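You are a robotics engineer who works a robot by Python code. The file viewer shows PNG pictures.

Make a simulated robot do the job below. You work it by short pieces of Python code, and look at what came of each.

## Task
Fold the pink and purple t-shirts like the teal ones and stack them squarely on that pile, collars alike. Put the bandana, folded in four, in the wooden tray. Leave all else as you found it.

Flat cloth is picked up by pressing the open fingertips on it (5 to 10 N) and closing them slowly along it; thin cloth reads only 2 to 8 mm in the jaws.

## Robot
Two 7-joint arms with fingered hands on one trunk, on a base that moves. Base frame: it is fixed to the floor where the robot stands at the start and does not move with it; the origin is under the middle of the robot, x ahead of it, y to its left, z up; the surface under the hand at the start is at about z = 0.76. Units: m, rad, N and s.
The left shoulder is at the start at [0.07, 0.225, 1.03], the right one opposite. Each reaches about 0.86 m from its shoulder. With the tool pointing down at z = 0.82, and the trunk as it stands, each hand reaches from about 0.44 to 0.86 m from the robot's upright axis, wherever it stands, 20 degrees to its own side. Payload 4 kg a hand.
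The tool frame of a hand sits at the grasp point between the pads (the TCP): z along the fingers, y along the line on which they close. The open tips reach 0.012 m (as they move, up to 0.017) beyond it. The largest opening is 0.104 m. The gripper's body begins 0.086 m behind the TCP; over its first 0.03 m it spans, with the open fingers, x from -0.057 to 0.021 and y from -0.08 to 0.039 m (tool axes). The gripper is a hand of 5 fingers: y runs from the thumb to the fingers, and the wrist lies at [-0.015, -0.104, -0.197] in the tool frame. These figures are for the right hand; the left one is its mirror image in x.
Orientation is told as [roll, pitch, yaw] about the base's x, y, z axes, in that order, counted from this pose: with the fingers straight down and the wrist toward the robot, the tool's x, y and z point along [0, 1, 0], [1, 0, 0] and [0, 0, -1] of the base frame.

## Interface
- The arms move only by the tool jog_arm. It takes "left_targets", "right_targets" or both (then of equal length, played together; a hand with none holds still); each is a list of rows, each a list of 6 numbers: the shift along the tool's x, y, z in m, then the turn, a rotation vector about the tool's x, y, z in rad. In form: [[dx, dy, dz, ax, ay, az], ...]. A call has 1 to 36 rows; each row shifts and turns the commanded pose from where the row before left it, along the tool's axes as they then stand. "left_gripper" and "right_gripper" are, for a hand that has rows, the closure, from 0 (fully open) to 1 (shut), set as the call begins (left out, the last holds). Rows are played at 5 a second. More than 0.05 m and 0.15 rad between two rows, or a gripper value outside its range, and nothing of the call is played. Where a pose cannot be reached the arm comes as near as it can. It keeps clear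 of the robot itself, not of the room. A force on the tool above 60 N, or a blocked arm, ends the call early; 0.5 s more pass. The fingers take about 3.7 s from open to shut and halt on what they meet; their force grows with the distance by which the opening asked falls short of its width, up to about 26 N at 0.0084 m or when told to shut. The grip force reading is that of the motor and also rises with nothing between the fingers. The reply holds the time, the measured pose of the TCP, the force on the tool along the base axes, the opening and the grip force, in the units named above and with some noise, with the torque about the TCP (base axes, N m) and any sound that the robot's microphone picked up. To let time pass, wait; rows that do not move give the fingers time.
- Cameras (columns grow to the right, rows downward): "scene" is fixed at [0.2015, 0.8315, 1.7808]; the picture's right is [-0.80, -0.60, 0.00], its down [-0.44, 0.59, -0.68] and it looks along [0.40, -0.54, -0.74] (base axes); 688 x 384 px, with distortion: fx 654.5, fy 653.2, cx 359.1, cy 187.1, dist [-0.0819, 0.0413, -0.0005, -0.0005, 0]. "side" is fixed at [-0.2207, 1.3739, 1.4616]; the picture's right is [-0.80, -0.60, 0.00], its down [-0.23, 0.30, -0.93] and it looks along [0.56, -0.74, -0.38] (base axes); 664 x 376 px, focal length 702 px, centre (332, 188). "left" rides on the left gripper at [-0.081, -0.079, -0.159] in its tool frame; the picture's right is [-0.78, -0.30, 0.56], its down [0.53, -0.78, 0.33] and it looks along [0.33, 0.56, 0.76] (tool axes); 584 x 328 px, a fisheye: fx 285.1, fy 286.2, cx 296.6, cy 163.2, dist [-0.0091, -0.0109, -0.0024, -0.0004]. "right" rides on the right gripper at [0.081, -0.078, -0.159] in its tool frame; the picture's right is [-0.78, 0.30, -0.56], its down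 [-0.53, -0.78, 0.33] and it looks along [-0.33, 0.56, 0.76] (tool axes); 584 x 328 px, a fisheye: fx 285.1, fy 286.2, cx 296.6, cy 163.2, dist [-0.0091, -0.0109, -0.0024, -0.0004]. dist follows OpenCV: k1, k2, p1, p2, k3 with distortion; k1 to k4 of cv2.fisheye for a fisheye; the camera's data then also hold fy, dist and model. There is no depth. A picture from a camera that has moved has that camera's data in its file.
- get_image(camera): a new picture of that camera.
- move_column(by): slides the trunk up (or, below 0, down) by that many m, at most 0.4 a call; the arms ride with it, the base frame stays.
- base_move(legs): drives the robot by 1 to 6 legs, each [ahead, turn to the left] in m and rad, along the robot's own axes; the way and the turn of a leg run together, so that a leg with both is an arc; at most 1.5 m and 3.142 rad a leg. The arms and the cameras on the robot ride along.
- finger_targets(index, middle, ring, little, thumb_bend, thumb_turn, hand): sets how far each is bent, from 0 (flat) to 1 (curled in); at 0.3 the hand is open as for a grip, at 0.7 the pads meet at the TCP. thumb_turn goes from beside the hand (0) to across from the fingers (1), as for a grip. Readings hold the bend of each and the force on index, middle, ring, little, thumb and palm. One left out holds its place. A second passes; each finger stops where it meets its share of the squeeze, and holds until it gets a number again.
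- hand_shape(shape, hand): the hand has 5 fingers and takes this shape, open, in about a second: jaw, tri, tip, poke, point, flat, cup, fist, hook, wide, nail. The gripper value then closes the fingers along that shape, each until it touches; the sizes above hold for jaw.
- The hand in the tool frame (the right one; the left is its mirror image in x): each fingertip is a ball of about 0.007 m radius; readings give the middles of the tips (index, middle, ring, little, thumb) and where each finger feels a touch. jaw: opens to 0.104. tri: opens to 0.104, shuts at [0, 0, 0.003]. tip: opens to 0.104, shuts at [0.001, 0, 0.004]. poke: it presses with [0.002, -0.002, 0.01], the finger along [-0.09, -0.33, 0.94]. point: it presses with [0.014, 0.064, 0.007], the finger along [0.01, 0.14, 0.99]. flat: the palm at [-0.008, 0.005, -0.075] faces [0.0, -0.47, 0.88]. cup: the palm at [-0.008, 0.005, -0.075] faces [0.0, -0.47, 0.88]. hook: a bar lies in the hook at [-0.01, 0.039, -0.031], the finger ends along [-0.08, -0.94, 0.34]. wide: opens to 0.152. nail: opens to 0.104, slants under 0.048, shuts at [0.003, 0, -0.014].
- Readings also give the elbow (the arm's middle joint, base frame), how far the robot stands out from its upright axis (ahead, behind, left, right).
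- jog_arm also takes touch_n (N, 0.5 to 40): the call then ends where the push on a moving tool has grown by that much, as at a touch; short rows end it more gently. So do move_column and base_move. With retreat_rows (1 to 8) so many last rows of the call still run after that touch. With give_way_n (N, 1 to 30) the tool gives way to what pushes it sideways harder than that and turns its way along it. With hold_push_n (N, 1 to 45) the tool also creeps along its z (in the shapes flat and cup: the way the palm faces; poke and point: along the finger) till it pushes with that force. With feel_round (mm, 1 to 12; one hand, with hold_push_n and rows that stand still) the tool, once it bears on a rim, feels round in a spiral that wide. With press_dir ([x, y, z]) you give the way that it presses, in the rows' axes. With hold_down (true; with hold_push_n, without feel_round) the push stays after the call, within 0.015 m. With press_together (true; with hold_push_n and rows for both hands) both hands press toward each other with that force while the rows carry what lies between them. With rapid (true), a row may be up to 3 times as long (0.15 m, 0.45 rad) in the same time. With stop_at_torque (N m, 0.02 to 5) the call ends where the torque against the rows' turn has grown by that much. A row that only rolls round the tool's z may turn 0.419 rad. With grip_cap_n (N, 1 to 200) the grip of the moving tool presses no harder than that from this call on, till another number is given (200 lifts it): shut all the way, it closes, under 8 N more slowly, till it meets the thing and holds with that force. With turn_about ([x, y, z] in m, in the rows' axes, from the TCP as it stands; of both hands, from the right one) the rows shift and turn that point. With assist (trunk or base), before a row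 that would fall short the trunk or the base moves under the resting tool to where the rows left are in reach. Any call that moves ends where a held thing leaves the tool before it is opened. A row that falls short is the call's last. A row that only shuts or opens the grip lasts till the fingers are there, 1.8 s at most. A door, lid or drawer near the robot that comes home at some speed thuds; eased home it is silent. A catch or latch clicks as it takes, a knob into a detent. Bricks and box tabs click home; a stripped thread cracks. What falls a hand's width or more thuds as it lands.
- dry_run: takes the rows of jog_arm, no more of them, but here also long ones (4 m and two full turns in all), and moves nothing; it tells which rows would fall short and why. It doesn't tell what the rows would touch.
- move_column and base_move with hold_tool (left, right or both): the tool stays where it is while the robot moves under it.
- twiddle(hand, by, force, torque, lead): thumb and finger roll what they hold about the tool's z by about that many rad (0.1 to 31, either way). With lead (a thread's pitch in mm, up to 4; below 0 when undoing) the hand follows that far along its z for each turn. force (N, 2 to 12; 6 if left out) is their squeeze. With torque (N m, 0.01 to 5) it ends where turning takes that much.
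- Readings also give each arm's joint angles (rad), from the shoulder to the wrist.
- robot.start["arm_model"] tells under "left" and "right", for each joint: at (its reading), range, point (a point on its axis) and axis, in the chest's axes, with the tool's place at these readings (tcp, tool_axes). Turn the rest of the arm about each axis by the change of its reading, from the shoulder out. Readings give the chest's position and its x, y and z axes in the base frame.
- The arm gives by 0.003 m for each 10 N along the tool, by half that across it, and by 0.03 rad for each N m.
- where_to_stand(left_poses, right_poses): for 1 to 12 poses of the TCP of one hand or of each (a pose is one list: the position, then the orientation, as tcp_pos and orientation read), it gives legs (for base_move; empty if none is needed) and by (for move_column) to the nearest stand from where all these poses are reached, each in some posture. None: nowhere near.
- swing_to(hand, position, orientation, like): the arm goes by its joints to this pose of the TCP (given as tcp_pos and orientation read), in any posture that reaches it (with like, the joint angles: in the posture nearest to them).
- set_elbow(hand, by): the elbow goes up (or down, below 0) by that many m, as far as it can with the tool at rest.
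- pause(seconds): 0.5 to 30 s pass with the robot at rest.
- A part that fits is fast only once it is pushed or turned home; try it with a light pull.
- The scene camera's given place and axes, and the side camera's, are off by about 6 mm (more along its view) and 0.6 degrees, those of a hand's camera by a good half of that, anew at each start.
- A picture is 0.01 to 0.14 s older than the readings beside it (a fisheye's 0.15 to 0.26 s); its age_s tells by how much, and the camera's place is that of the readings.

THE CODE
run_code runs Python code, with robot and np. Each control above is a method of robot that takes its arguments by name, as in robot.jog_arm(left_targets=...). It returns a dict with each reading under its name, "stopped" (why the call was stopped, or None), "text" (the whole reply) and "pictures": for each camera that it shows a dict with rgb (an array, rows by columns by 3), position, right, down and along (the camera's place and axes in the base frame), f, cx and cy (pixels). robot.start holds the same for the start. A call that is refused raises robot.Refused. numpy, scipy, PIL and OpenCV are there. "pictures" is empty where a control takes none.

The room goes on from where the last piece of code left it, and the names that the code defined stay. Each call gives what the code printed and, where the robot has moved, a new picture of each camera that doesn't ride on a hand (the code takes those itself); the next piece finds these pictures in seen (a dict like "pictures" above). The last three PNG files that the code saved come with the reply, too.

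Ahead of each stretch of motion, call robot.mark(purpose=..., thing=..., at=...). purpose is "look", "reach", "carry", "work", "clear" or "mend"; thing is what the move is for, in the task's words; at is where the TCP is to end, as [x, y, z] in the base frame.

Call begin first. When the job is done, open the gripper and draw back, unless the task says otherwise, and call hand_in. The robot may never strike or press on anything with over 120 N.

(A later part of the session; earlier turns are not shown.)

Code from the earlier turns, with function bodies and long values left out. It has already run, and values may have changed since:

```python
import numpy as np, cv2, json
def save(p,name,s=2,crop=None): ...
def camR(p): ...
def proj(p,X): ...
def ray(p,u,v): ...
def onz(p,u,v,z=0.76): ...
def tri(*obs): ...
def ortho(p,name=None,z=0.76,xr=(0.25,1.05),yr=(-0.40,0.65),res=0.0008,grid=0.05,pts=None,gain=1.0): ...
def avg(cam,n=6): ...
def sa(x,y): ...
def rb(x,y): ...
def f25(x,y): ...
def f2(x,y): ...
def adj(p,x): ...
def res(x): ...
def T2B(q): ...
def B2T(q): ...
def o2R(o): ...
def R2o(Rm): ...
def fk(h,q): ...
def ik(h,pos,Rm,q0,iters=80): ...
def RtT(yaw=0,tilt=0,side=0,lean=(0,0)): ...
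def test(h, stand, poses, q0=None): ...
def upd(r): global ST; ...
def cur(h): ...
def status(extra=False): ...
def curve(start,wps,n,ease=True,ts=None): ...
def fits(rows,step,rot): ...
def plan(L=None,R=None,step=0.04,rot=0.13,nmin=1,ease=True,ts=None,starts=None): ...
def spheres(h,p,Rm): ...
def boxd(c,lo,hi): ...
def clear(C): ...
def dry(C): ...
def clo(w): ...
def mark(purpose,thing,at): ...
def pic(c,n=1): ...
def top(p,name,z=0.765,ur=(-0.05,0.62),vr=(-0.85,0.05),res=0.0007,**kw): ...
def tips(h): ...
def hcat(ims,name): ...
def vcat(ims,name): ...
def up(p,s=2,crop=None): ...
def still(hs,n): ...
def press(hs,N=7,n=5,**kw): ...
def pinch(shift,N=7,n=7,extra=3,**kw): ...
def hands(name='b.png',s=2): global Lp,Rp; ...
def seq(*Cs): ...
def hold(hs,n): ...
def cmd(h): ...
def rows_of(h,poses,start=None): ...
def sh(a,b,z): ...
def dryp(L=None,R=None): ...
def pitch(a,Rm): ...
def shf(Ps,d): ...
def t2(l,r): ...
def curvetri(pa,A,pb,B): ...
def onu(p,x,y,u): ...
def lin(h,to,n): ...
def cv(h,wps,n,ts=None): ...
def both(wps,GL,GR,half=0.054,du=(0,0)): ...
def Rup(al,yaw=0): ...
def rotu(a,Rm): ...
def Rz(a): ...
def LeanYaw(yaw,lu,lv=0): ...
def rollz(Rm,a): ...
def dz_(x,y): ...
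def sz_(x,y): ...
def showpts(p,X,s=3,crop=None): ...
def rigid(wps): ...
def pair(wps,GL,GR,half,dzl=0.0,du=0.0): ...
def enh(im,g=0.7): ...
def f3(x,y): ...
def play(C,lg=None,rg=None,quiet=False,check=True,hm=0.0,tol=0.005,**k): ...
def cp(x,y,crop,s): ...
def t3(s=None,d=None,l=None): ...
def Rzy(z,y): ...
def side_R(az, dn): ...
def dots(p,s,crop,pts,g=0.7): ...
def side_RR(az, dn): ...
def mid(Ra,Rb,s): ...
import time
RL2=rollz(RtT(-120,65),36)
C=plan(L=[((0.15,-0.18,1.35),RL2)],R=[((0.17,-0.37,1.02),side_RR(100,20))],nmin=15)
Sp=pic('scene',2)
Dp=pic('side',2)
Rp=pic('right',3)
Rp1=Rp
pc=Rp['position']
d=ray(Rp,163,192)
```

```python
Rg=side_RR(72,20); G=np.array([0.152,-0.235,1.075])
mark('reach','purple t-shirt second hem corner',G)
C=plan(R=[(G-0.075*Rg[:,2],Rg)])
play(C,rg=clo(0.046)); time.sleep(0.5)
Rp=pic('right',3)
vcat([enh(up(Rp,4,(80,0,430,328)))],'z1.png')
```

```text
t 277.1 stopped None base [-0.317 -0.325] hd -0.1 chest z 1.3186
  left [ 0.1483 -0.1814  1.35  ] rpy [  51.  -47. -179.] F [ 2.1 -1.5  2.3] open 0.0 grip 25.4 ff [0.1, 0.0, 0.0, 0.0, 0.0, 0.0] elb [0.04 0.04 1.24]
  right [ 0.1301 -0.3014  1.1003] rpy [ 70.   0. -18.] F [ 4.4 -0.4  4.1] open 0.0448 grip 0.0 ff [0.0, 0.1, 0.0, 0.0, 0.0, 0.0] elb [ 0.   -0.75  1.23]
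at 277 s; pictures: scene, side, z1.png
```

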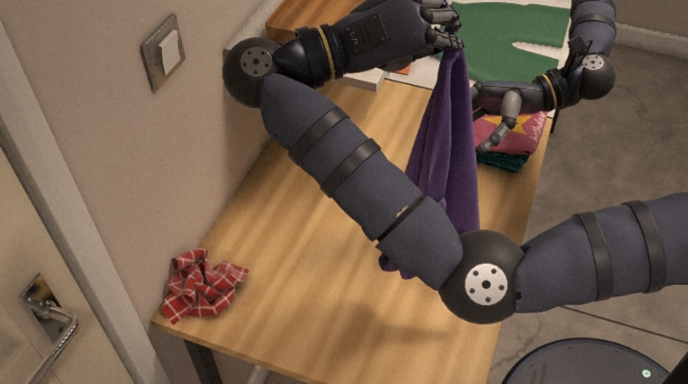

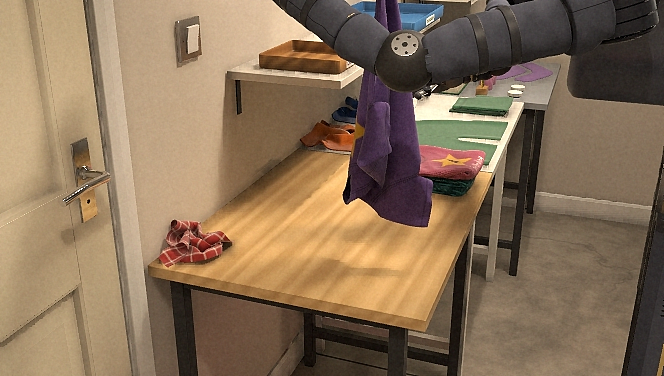

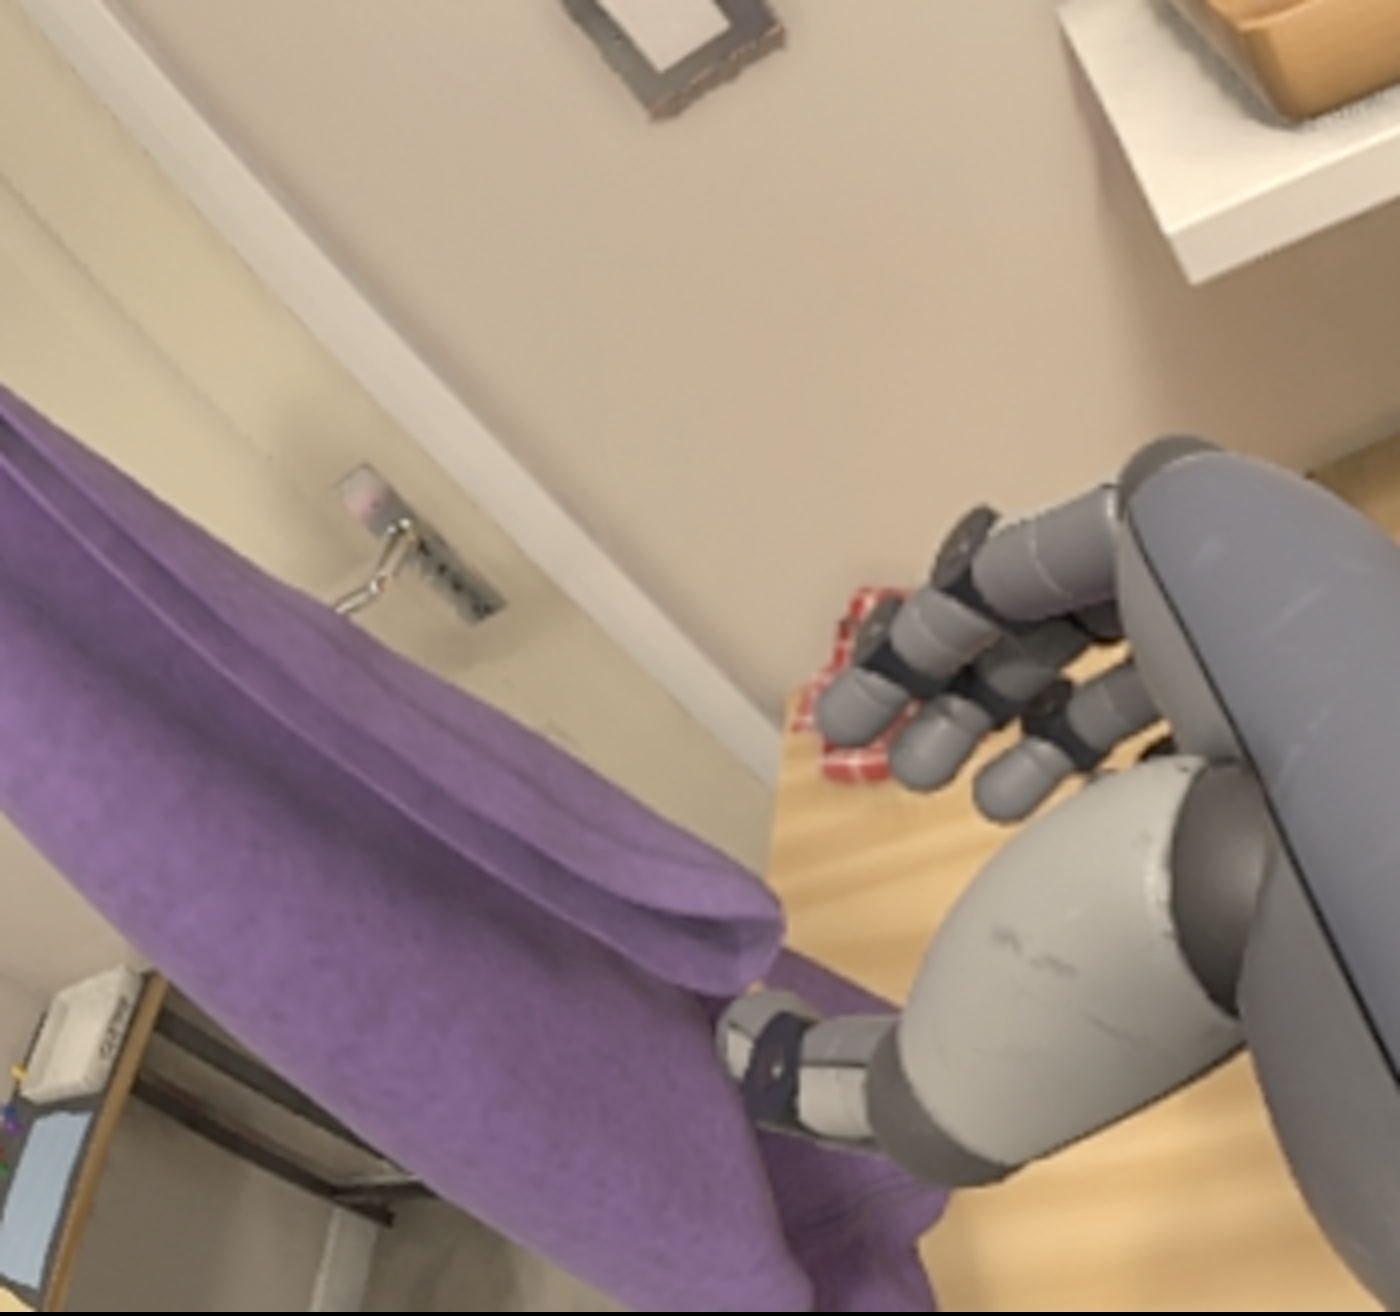

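```python
def t2(a,b): return tri((Rp1,)+cp(*a,(0,0),4),(Rp,)+cp(*b,(80,0),4))
print('seam pt',t2((652,755),(775,960)))
print('front edge low',t2((640,730),(740,920)))
print('back edge low',t2((610,790),(720,990)))
print('front edge',t2((500,680),(575,885)))
print('back edge',t2((520,750),(585,940)))
print('fold low',t2((705,1145),(812,1310)))
print(Rp['position'],Rp1['position'])
```

```text
seam pt (array([ 0.1473, -0.2556,  1.0632]), [0.0031, 0.0031])
front edge low (array([ 0.1526, -0.2514,  1.0695]), [0.0005, 0.0005])
back edge low (array([ 0.1381, -0.2449,  1.0656]), [0.0002, 0.0002])
front edge (array([ 0.1441, -0.2357,  1.1022]), [0.002, 0.002])
back edge (array([ 0.1366, -0.2302,  1.0894]), [0.0047, 0.0047])
fold low (array([ 0.0791, -0.2251,  0.9891]), [0.0071, 0.0071])
[ 0.0192705  -0.39338015  1.23      ] [ 0.11509642 -0.50437566  1.1493    ]
at 277 s; pictures: none, as the robot has not moved
```

```python
G=np.array([0.152,-0.230,1.082])
play(plan(R=[(G-0.03*Rg[:,2],Rg),(G,Rg)],nmin=6),rg=clo(0.038),quiet=True); time.sleep(0.3)
Ra=pic('right',1)
play(hold(['right'],8),rg=1.0,check=False); status(True)
Rp=pic('right',1)
hcat([enh(up(Ra,4,(150,100,390,328))),enh(up(Rp,4,(150,100,390,328)))],'z1.png')
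```

```text
t 281.9 stopped None base [-0.317 -0.325] hd -0.1 chest z 1.3188
  left [ 0.1483 -0.1815  1.35  ] rpy [  51.  -47. -179.] F [ 0.3 -1.5  2.3] open 0.0 grip 25.6 ff [0.0, 0.0, 0.0, 0.0, 0.0, 0.0] elb [0.04 0.04 1.24]
  right [ 0.1527 -0.2313  1.0856] rpy [ 70.   0. -18.] F [ 3.9 -0.2  3.8] open 0.0 grip 26.0 ff [0.0, 0.0, 0.1, 0.0, 0.0, 0.0] elb [ 0.04 -0.68  1.22]
t 281.9 stopped None base [-0.317 -0.325] hd -0.1 chest z 1.3188
  left [ 0.1483 -0.1815  1.35  ] rpy [  51.  -47. -179.] F [ 0.3 -1.5  2.3] open 0.0 grip 25.6 ff [0.0, 0.0, 0.0, 0.0, 0.0, 0.0] elb [0.04 0.04 1.24]
     q [1.25, 0.478, -0.686, 1.091, 2.855, -2.012, -1.564] tips [[-0.0061, 0.0035, 0.0041], [0.0131, 0.0016, 0.0046], [0.0275, -0.0005, 0.0001], [0.0418, 0.0004, -0.0119], [0.0018, -0.0054, 0.0033]]
  right [ 0.1527 -0.2313  1.0856] rpy [ 70.   0. -18.] F [ 3.9 -0.2  3.8] open 0.0 grip 26.0 ff [0.0, 0.0, 0.1, 0.0, 0.0, 0.0] elb [ 0.04 -0.68  1.22]
     q [1.243, 0.454, -1.892, 2.133, 2.845, 1.161, -0.098] tips [[0.007, 0.005, 0.0055], [-0.0111, 0.0043, 0.0045], [-0.0281, -0.0003, 0.0008], [-0.0422, 0.0007, -0.0123], [-0.0001, -0.006, 0.0034]]
at 282 s; pictures: scene, side, z1.png
```

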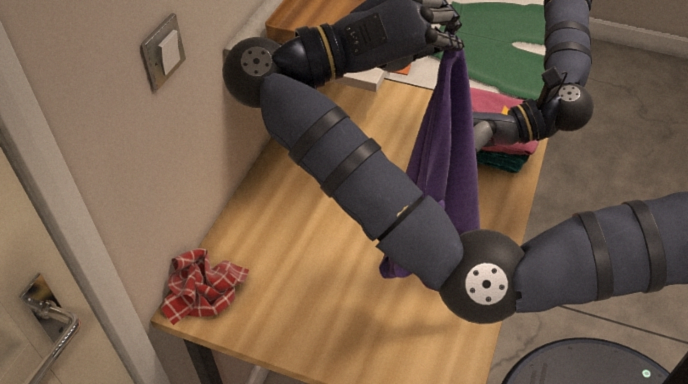

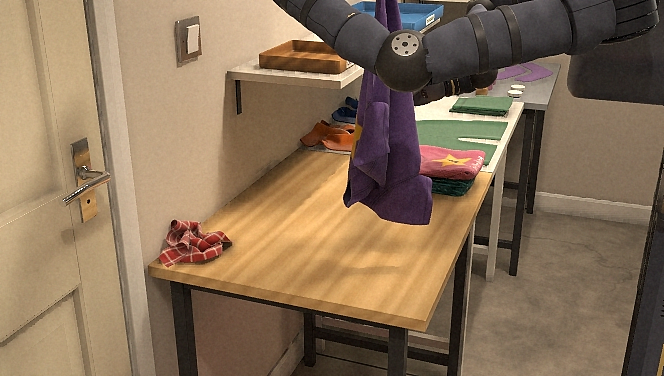

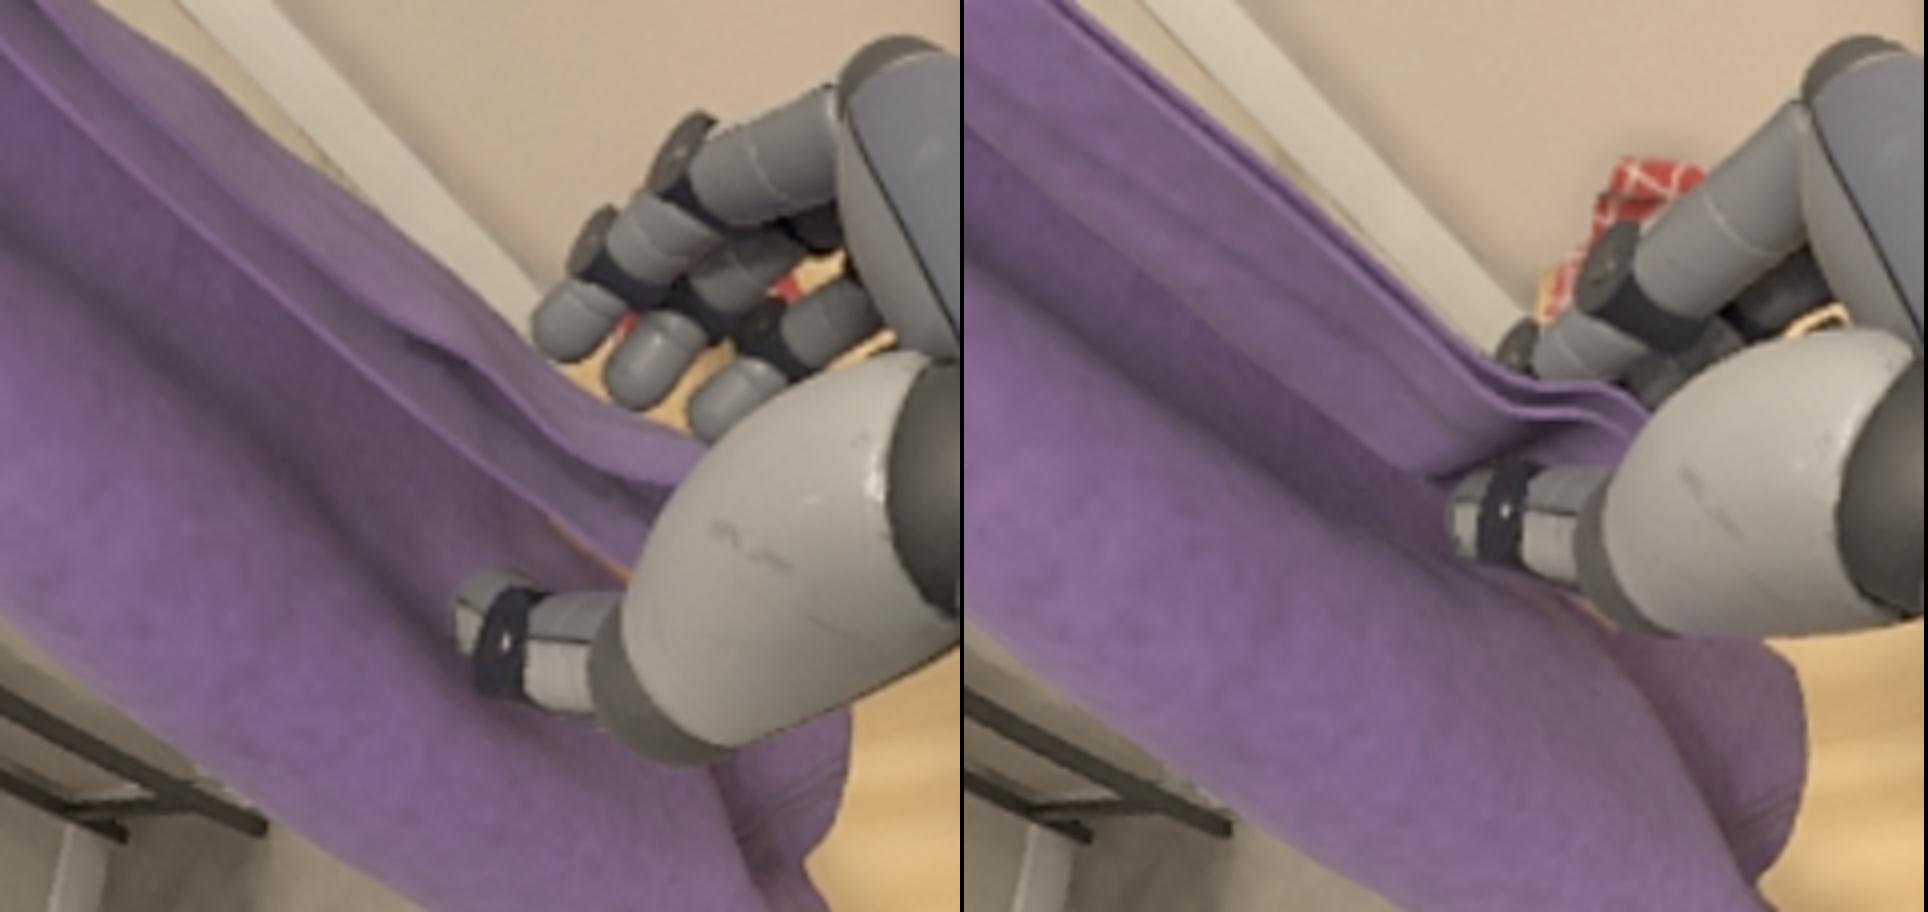

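```python
Rl0=cur('left')[1]; Rr0=cur('right')[1]
for RL3,RR3 in ((RtT(-80,70),LeanYaw(0,10,30)),(RtT(-80,70),LeanYaw(-10,5,40)),(RtT(-70,70),LeanYaw(10,15,25))):
    C=plan(L=[((0.15,-0.165,1.33),mid(Rl0,RL3,0.5)),((0.15,-0.153,1.29),RL3)],R=[((0.15,-0.35,1.15),mid(Rr0,RR3,0.5)),((0.15,-0.427,1.29),RR3)],nmin=12)
    print(len(C['left']),clear(C),max(np.linalg.norm(a[0]-b[0]) for a,b in zip(C['left'],C['right'])),dryp(C['left'],C['right'])[:600])
```

```text
12 {'left': {'shelf': np.float64(0.349), 'wall': np.float64(0.235), 'table': np.float64(0.454)}, 'right': {'shelf': np.float64(0.102), 'wall': np.float64(0.377), 'table': np.float64(0.299)}, 'hands': np.float64(0.215)} 0.274 right hand would fall short: row 1, 2, 3, 4, 5, 6, 7, 8, 9, 10, 11, 12 (row 1: joint 5 at its end (1 is at the shoulder); short by 0.004 m and 0.017 rad; another posture of the arm reaches the last pose; with assist the robot looks for a place from which the rows are in reach)
12 {'left': {'shelf': np.float64(0.349), 'wall': np.float64(0.235), 'table': np.float64(0.454)}, 'right': {'shelf': np.float64(0.1), 'wall': np.float64(0.376), 'table': np.float64(0.298)}, 'hands': np.float64(0.216)} 0.274 right hand would fall short: row 1, 2, 3, 4, 5, 6, 7, 8, 9, 10, 11, 12 (row 1: joint 5 at its end (1 is at the shoulder); short by 0.005 m and 0.017 rad; another posture of the arm reaches the last pose; with assist the robot looks for a place from which the rows are in reach)
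13 {'left': {'shelf': np.float64(0.349), 'wall': np.float64(0.236), 'table': np.float64(0.453)}, 'right': {'shelf': np.float64(0.101), 'wall': np.float64(0.38), 'table': np.float64(0.298)}, 'hands': np.float64(0.216)} 0.274 right hand would fall short: row 2, 3, 4, 5, 6, 7, 8, 9, 10, 11, 12 (row 2: joint 5 at its end (1 is at the shoulder); short by 0.016 m and 0.052 rad; another posture of the arm reaches the last pose; with assist the robot looks for a place from which the rows are in reach)
at 283 s; pictures: scene, side
```

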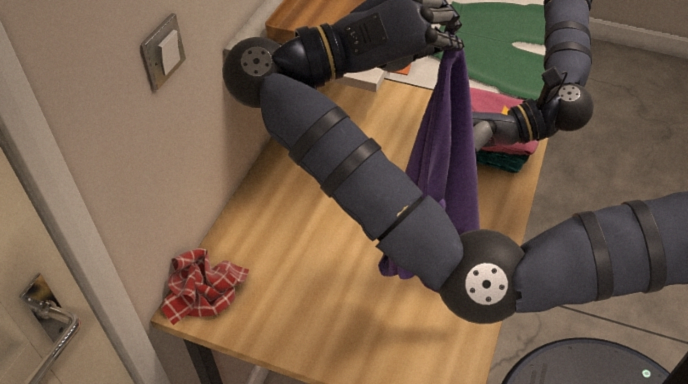

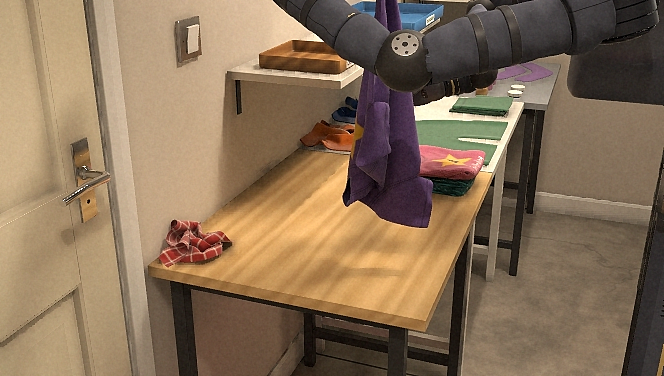

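```python
RL3=RtT(-80,70)
ok=[]
for RR3n,RR3 in (('a',LeanYaw(10,10,30)),('b',LeanYaw(25,15,25))):
  for az,dn in ((90,20),(100,20),(100,40),(110,30)):
    for pm in ((0.17,-0.32,1.11),(0.20,-0.32,1.11)):
        Rm=side_RR(az,dn)
        C=plan(L=[((0.155,-0.165,1.32),mid(Rl0,RL3,0.5)),((0.16,-0.153,1.29),RL3)],R=[(pm,Rm),((0.16,-0.427,1.29),RR3)],nmin=12)
        t=dryp(C['left'],C['right'])
        print(RR3n,az,dn,pm,len(C['left']),clear(C)['right']['shelf'],round(max(np.linalg.norm(a[0]-b[0]) for a,b in zip(C['left'],C['right'])),3),t[:150])
```

```text
a 90 20 (0.17, -0.32, 1.11) 12 0.064 0.274 right hand would fall short: row 8, 9, 10, 11, 12 (row 8: joint 3, 5 at its end (1 is at the shoulder); short by 0.022 m and 0.087 rad; another postur
a 90 20 (0.2, -0.32, 1.11) 12 0.035 0.274 right hand would fall short: row 8, 9, 10, 11, 12 (row 8: joint 3, 5 at its end (1 is at the shoulder); short by 0.013 m and 0.052 rad; another postur
a 100 20 (0.17, -0.32, 1.11) 13 0.06 0.274 right hand would fall short: row 9, 10, 11, 12, 13 (row 9: joint 3, 5 at its end (1 is at the shoulder); short by 0.008 m and 0.035 rad; another postu
a 100 20 (0.2, -0.32, 1.11) 13 0.033 0.274 right hand would fall short: row 10, 11, 12, 13 (row 10: joint 3, 5 at its end (1 is at the shoulder); short by 0.033 m and 0.105 rad; another posture
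a 100 40 (0.17, -0.32, 1.11) 13 0.066 0.274 right hand would fall short: row 2, 9, 10, 11, 12, 13 (row 2: joint 5 at its end (1 is at the shoulder); short by 0.008 m and 0.052 rad; another postu
a 100 40 (0.2, -0.32, 1.11) 13 0.04 0.274 right hand would fall short: row 1, 2, 9, 10, 11, 12, 13 (row 1: joint 5 at its end (1 is at the shoulder); short by 0.004 m and 0.017 rad; another po
a 110 30 (0.17, -0.32, 1.11) 14 0.058 0.274 right hand would fall short: row 11, 12, 13, 14 (row 11: joint 3, 5 at its end (1 is at the shoulder); short by 0.037 m and 0.105 rad; another posture
a 110 30 (0.2, -0.32, 1.11) 14 0.034 0.274 right hand would fall short: row 11, 12, 13, 14 (row 11: joint 3, 5 at its end (1 is at the shoulder); short by 0.03 m and 0.087 rad; another posture 
b 90 20 (0.17, -0.32, 1.11) 13 0.064 0.274 right hand would fall short: row 9, 10, 11, 12, 13 (row 9: joint 3, 5 at its end (1 is at the shoulder); short by 0.025 m and 0.105 rad; another postu
b 90 20 (0.2, -0.32, 1.11) 13 0.036 0.274 right hand would fall short: row 9, 10, 11, 12, 13 (row 9: joint 3, 5 at its end (1 is at the shoulder); short by 0.016 m and 0.07 rad; another postur
b 100 20 (0.17, -0.32, 1.11) 15 0.059 0.274 right hand would fall short: row 11, 12, 13, 14, 15 (row 11: joint 3, 5 at its end (1 is at the shoulder); short by 0.019 m and 0.087 rad; another pos
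b 100 20 (0.2, -0.32, 1.11) 15 0.032 0.274 right hand would fall short: row 11, 12, 13, 14, 15 (row 11: joint 3, 5 at its end (1 is at the shoulder); short by 0.01 m and 0.035 rad; another post
b 100 40 (0.17, -0.32, 1.11) 13 0.065 0.274 right hand would fall short: row 2, 9, 10, 11, 12, 13 (row 2: joint 5 at its end (1 is at the shoulder); short by 0.009 m and 0.052 rad; another postu
b 100 40 (0.2, -0.32, 1.11) 13 0.04 0.274 right hand would fall short: row 1, 2, 9, 10, 11, 12, 13 (row 1: joint 5 at its end (1 is at the shoulder); short by 0.004 m and 0.017 rad; another po
b 110 30 (0.17, -0.32, 1.11) 16 0.06 0.274 right hand would fall short: row 12, 13, 14, 15, 16 (row 12: joint 3, 5 at its end (1 is at the shoulder); short by 0.017 m and 0.07 rad; another post
b 110 30 (0.2, -0.32, 1.11) 16 0.035 0.274 right hand would fall short: row 12, 13, 14, 15, 16 (row 12: joint 3, 5 at its end (1 is at the shoulder); short by 0.007 m and 0.035 rad; another pos
at 283 s; pictures: scene, side
```

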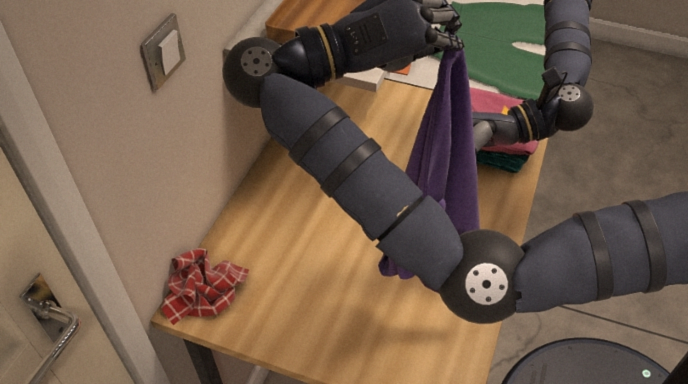

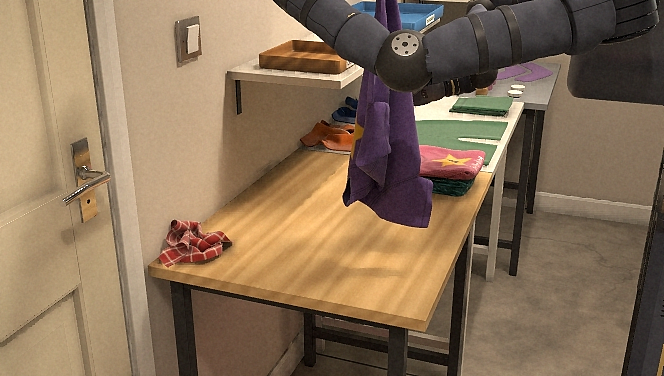

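```python
RR3=LeanYaw(15,12,28)
for az,dn in ((100,15),(110,15),(120,15),(110,5),(110,25)):
    for pm in ((0.16,-0.39,1.10),(0.16,-0.43,1.12)):
        Rm=side_RR(az,dn); Rm2=mid(side_RR(az-10,dn+15),RR3,0.4)
        C=plan(L=[((0.15,-0.23,1.30),mid(Rl0,RL3,0.5)),((0.155,-0.19,1.29),mid(Rl0,RL3,0.8)),((0.16,-0.153,1.28),RL3)],R=[(pm,Rm),((0.16,-0.43,1.19),Rm2),((0.16,-0.427,1.28),RR3)],nmin=12)
        t=dryp(C['left'],C['right'])
        print(az,dn,pm,len(C['left']),clear(C)['right']['shelf'],round(max(np.linalg.norm(a[0]-b[0]) for a,b in zip(C['left'],C['right'])),3),t[:170])
```

```text
100 15 (0.16, -0.39, 1.1) 15 0.064 0.274 every row is in reach
100 15 (0.16, -0.43, 1.12) 16 0.067 0.28 every row is in reach
110 15 (0.16, -0.39, 1.1) 17 0.057 0.274 every row is in reach
110 15 (0.16, -0.43, 1.12) 17 0.061 0.279 every row is in reach
120 15 (0.16, -0.39, 1.1) 19 0.053 0.274 every row is in reach
120 15 (0.16, -0.43, 1.12) 19 0.057 0.277 every row is in reach
110 5 (0.16, -0.39, 1.1) 19 0.057 0.274 every row is in reach
110 5 (0.16, -0.43, 1.12) 19 0.059 0.28 every row is in reach
110 25 (0.16, -0.39, 1.1) 15 0.058 0.274 every row is in reach
110 25 (0.16, -0.43, 1.12) 15 0.064 0.277 every row is in reach
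at 283 s; pictures: scene, side
```

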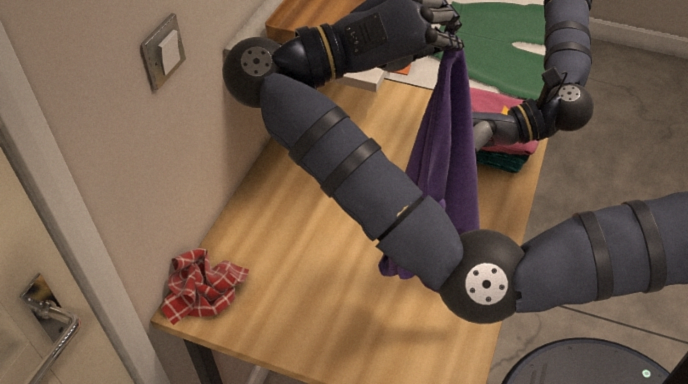

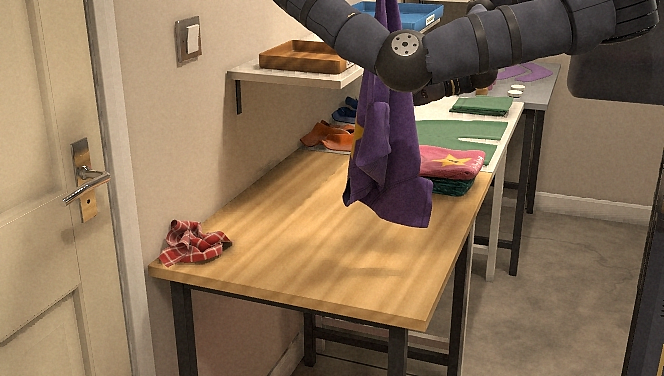

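```python
az,dn=105,15; Rm=side_RR(az,dn); Rm2=mid(side_RR(az-10,dn+15),RR3,0.4)
mark('work','purple t-shirt: spread it by the hem',(0.16,-0.427,1.29))
C=plan(L=[((0.15,-0.22,1.315),mid(Rl0,RL3,0.5)),((0.155,-0.19,1.30),mid(Rl0,RL3,0.8)),((0.16,-0.153,1.29),RL3)],R=[((0.16,-0.385,1.12),Rm),((0.16,-0.43,1.20),Rm2),((0.16,-0.427,1.29),RR3)],nmin=18)
print(max(np.linalg.norm(a[0]-b[0]) for a,b in zip(C['left'],C['right'])))
play(C,tol=0.008); status(True); time.sleep(1.0); hands()
```

```text
0.274
t 287.1 stopped None base [-0.317 -0.325] hd -0.1 chest z 1.3189
  left [ 0.1612 -0.1518  1.2903] rpy [  1. -70. -81.] F [ 1.2 -4.1  1.2] open 0.0 grip 25.8 ff [0.1, 0.1, 0.1, 0.0, 0.0, 0.0] elb [-0.13  0.12  1.11]
  right [ 0.1586 -0.4264  1.2904] rpy [ 25. -18.  11.] F [1.8 1.9 1.1] open 0.0 grip 26.1 ff [0.1, 0.0, 0.1, 0.0, 0.0, 0.0] elb [-0.09 -0.84  1.38]
t 287.1 stopped None base [-0.317 -0.325] hd -0.1 chest z 1.3189
  left [ 0.1612 -0.1518  1.2903] rpy [  1. -70. -81.] F [ 1.2 -4.1  1.2] open 0.0 grip 25.8 ff [0.1, 0.1, 0.1, 0.0, 0.0, 0.0] elb [-0.13  0.12  1.11]
     q [0.431, 0.749, -0.07, 1.822, 2.482, -1.054, -1.1] tips [[-0.0061, 0.0037, 0.0051], [0.0126, 0.0001, 0.0038], [0.0275, -0.0005, 0.0001], [0.0418, 0.0004, -0.0119], [0.0009, -0.0052, 0.0033]]
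  right [ 0.1586 -0.4264  1.2904] rpy [ 25. -18.  11.] F [1.8 1.9 1.1] open 0.0 grip 26.1 ff [0.1, 0.0, 0.1, 0.0, 0.0, 0.0] elb [-0.09 -0.84  1.38]
     q [1.943, 1.1, -1.583, 2.325, 1.173, -0.894, 1.363] tips [[0.0085, 0.0061, 0.0045], [-0.0115, 0.0032, 0.0048], [-0.0281, -0.0003, 0.0008], [-0.0422, 0.0007, -0.0123], [0.0005, -0.0038, 0.0043]]
at 288 s; pictures: scene, side, b.png
```

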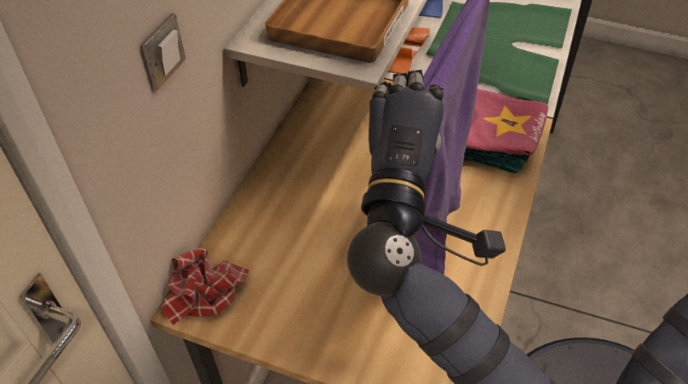

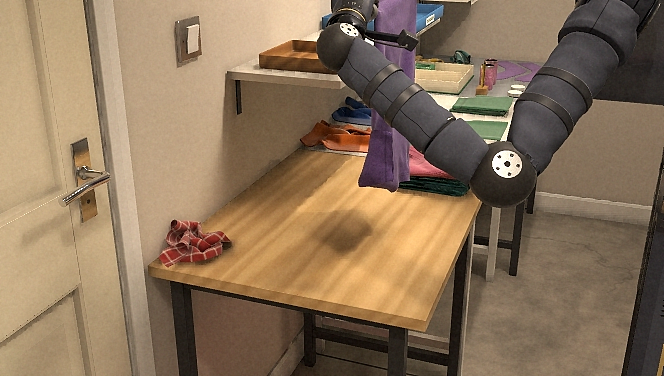

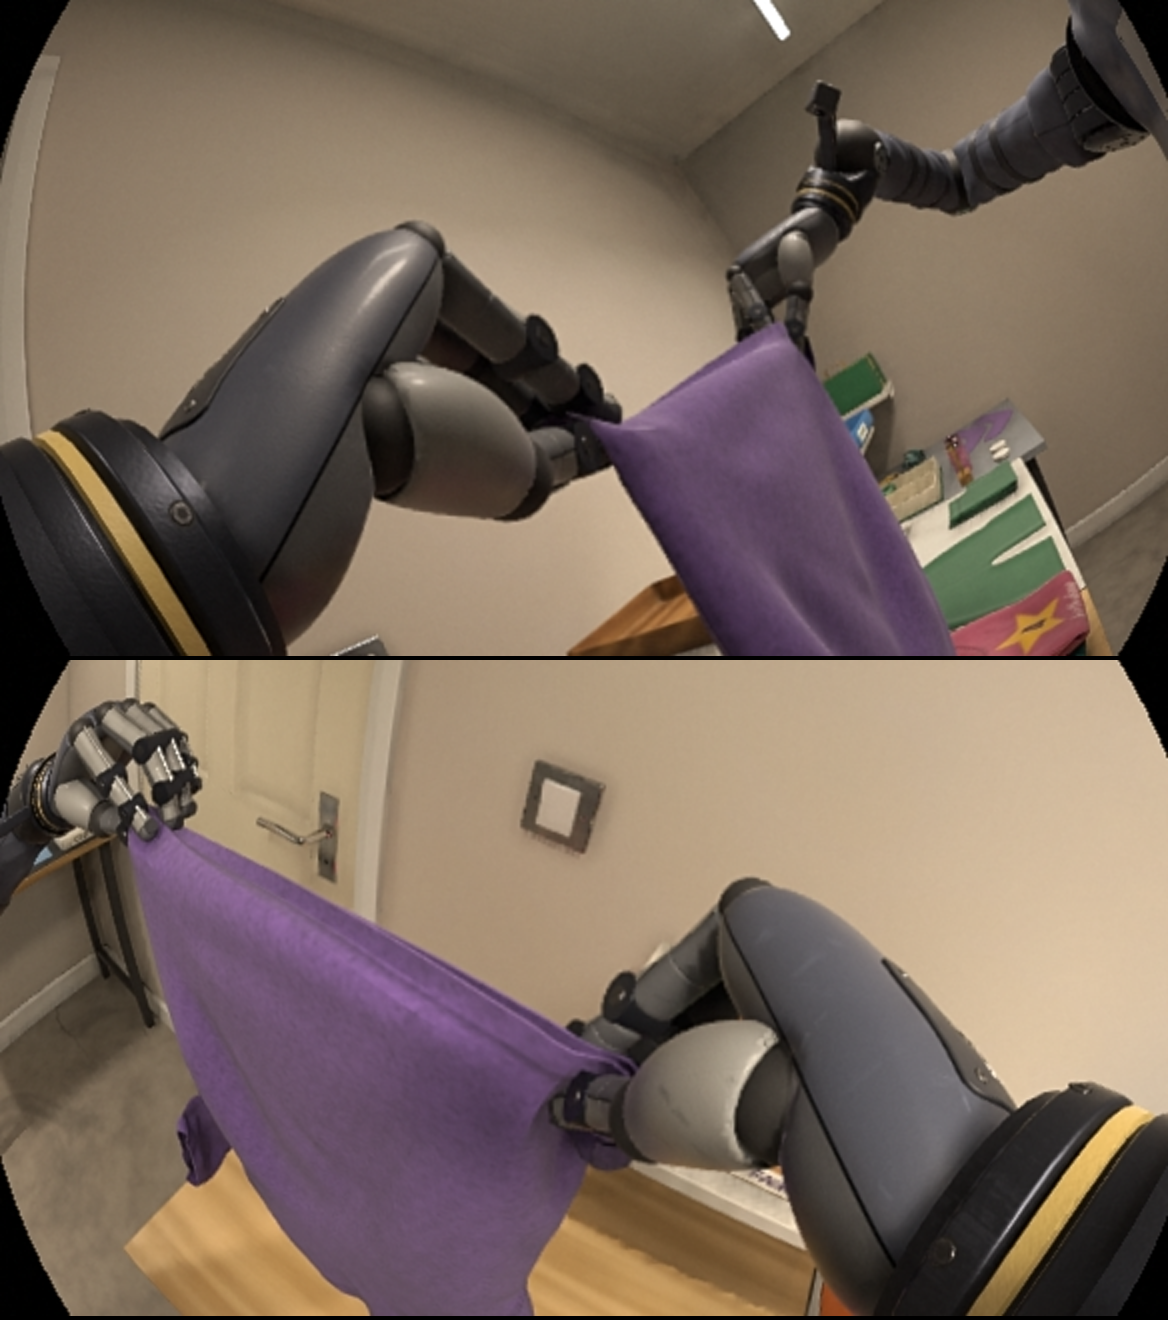

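```python
mark('carry','purple t-shirt: lay it face down',(-0.045,-0.427,1.11))
upd(robot.base_move(legs=[[-0.205,0.0]])); status()
upd(robot.move_column(by=-0.18)); status()
Sp=pic('scene',2); Dp=pic('side',2); hands()
```

```text
t 290.5 stopped None base [-0.521 -0.325] hd -0.3 chest z 1.3189
  left [-0.0416 -0.1524  1.2902] rpy [  0. -70. -81.] F [ 0.7 -3.7 -0.5] open 0.0 grip 26.3 ff [0.1, 0.0, 0.0, 0.1, 0.1, 0.0] elb [-0.33  0.12  1.11]
  right [-0.0449 -0.4276  1.2898] rpy [ 25. -18.  11.] F [0.9 0.8 1.9] open 0.0 grip 26.2 ff [0.0, 0.1, 0.0, 0.0, 0.0, 0.0] elb [-0.3  -0.83  1.38]
t 293.3 stopped None base [-0.521 -0.325] hd -0.3 chest z 1.1392
  left [-0.0429 -0.1526  1.1115] rpy [  0. -70. -81.] F [ 2.3 -4.6  1.9] open 0.0 grip 26.1 ff [0.1, 0.0, 0.1, 0.1, 0.0, 0.2] elb [-0.33  0.12  0.93]
  right [-0.0454 -0.4272  1.1111] rpy [ 25. -18.  11.] F [1.2 1.7 2.2] open 0.0 grip 25.8 ff [0.0, 0.1, 0.1, 0.0, 0.0, 0.0] elb [-0.3  -0.84  1.2 ]
at 294 s; pictures: scene, side, b.png
```

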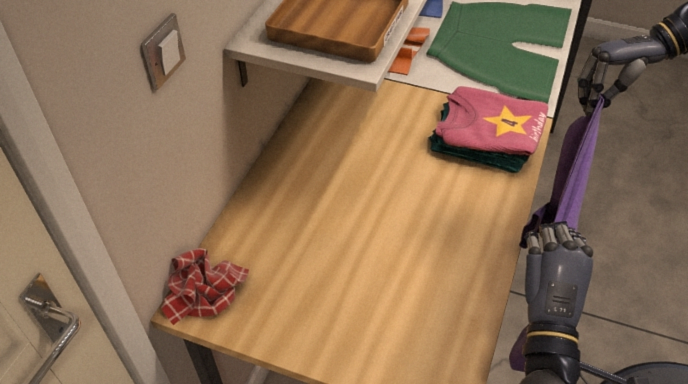

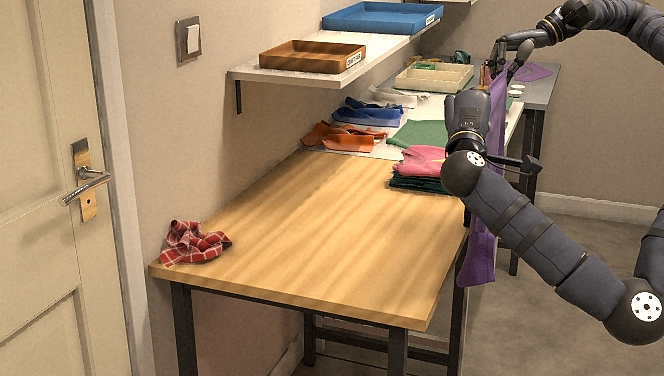

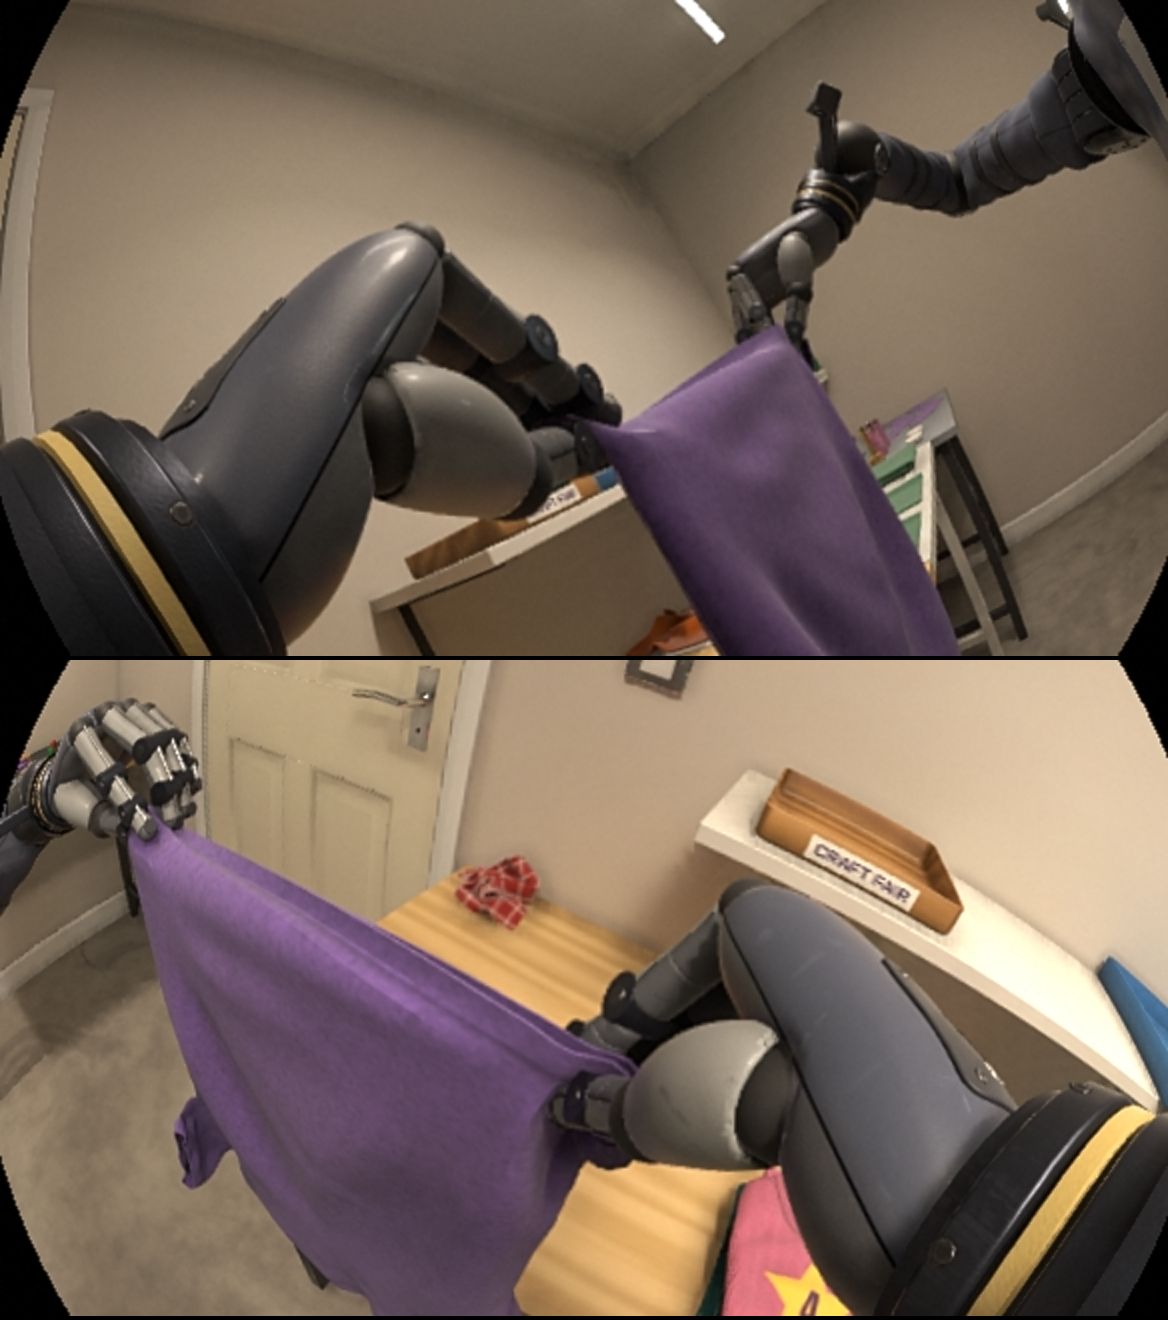

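```python
Rtray=Rp
for px in ((480,126),(381,75),(394,55),(466,92)): print(px,onz(Rp,*px,z=1.125).round(3))
RL4=RtT(-55,45); RR4=LeanYaw(10,14,18)
Rl0=cur('left')[1]; Rr0=cur('right')[1]
mark('carry','purple t-shirt: lay it face down',(0.41,-0.427,0.79))
C=plan(L=[((-0.03,-0.153,0.98),mid(Rl0,RL4,0.5)),((0.02,-0.153,0.885),mid(Rl0,RL4,0.85)),((0.09,-0.153,0.85),RL4)],R=[((-0.03,-0.427,0.98),mid(Rr0,RR4,0.5)),((0.02,-0.427,0.885),mid(Rr0,RR4,0.85)),((0.09,-0.427,0.85),RR4)],ts=[1,1.9,2.6],step=0.035)
play(C,tol=0.008); hands()
```

```text
(480, 126) [ 0.319 -0.633  1.125]
(381, 75) [ 0.302 -0.431  1.125]
(394, 55) [ 0.527 -0.434  1.125]
(466, 92) [ 0.543 -0.638  1.125]
t 296.9 stopped None base [-0.521 -0.325] hd -0.3 chest z 1.139
  left [ 0.0904 -0.1536  0.8487] rpy [ -0. -45. -55.] F [ 0.9 -3.5  0.7] open 0.0 grip 26.2 ff [0.0, 0.0, 0.0, 0.1, 0.1, 0.0] elb [-0.32  0.09  0.9 ]
  right [ 0.0896 -0.427   0.8489] rpy [ 16. -17.   8.] F [-0.3  1.1  0.9] open 0.0 grip 26.2 ff [0.1, 0.1, 0.0, 0.0, 0.0, 0.1] elb [-0.21 -0.77  1.1 ]
at 297 s; pictures: scene, side, b.png
```

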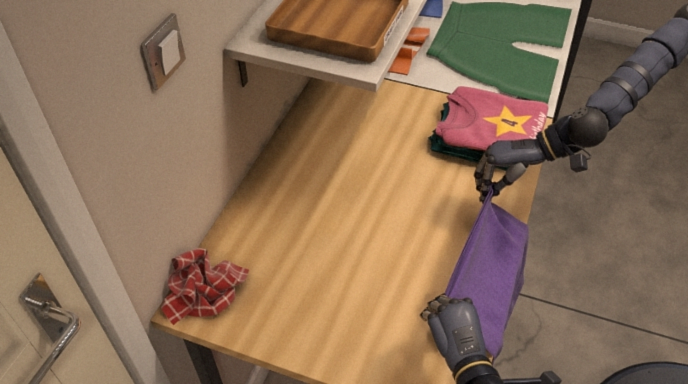

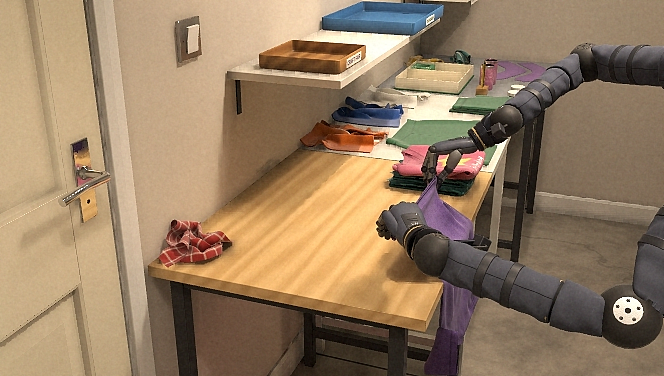

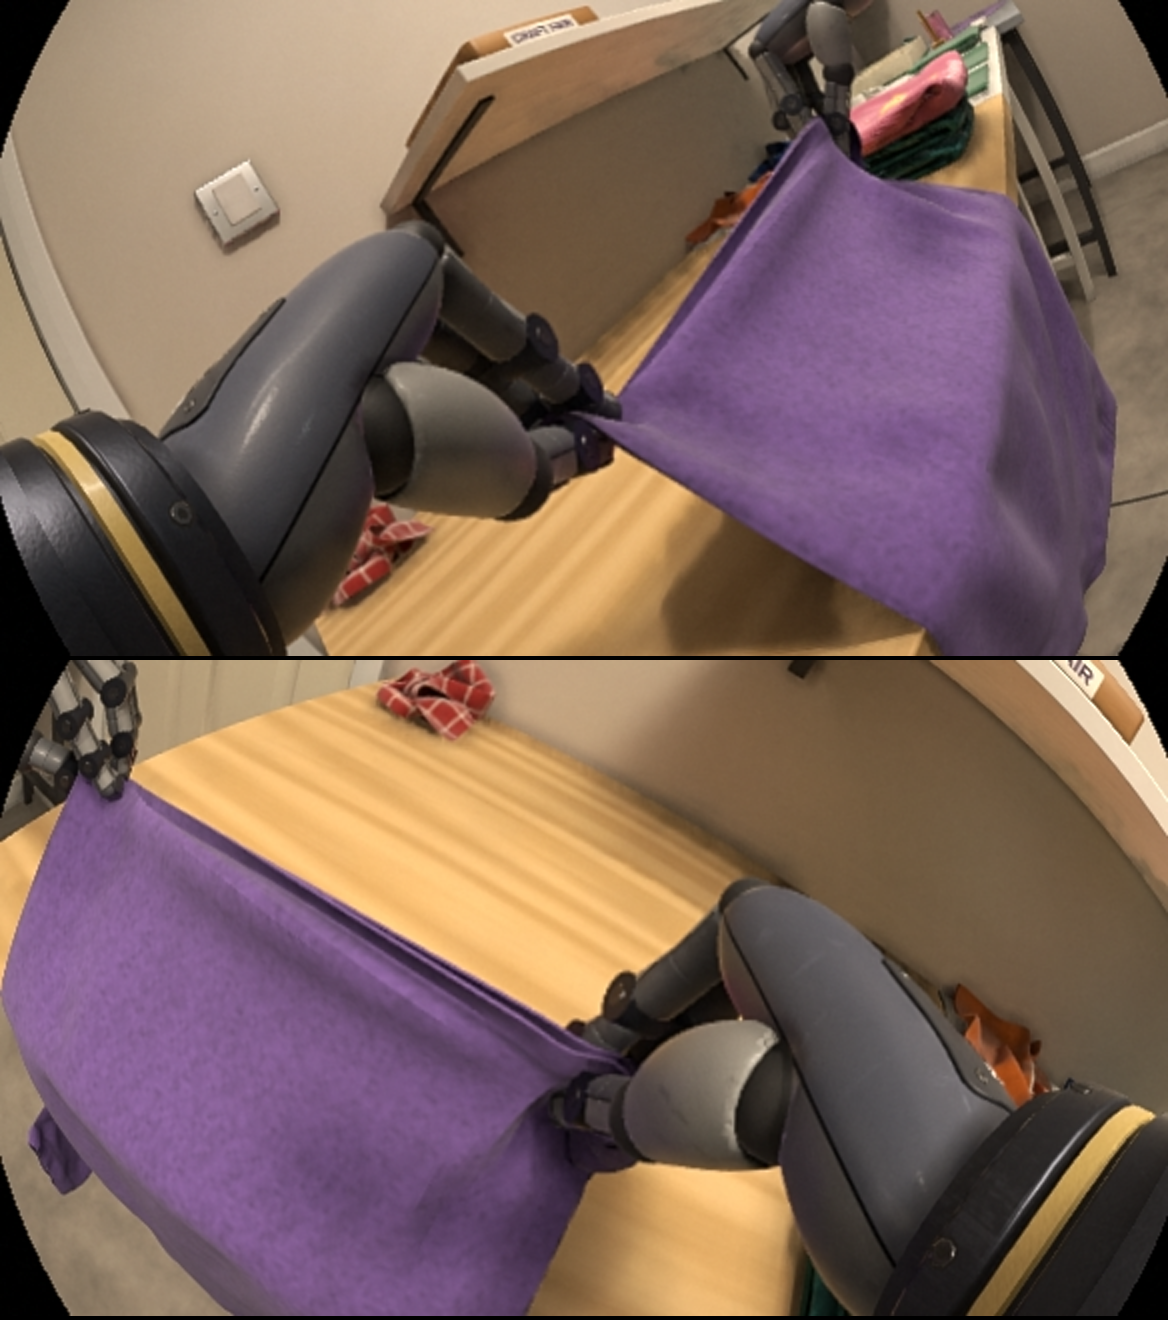

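```python
upd(robot.base_move(legs=[[0.225,0.0]])); status()
Sp=pic('scene',2); hands()
```

```text
t 300.0 stopped None base [-0.292 -0.322] hd -0.6 chest z 1.139
  left [ 0.3191 -0.155   0.8501] rpy [ -0. -45. -55.] F [ 1.4 -4.8  1.3] open 0.0 grip 26.3 ff [0.1, 0.1, 0.0, 0.0, 0.0, 0.0] elb [-0.09  0.09  0.9 ]
  right [ 0.318  -0.4287  0.8501] rpy [ 16. -17.   7.] F [-0.3  1.8  0.8] open 0.0 grip 25.5 ff [0.0, 0.1, 0.0, 0.1, 0.0, 0.1] elb [ 0.02 -0.77  1.09]
at 300 s; pictures: scene, side, b.png
```

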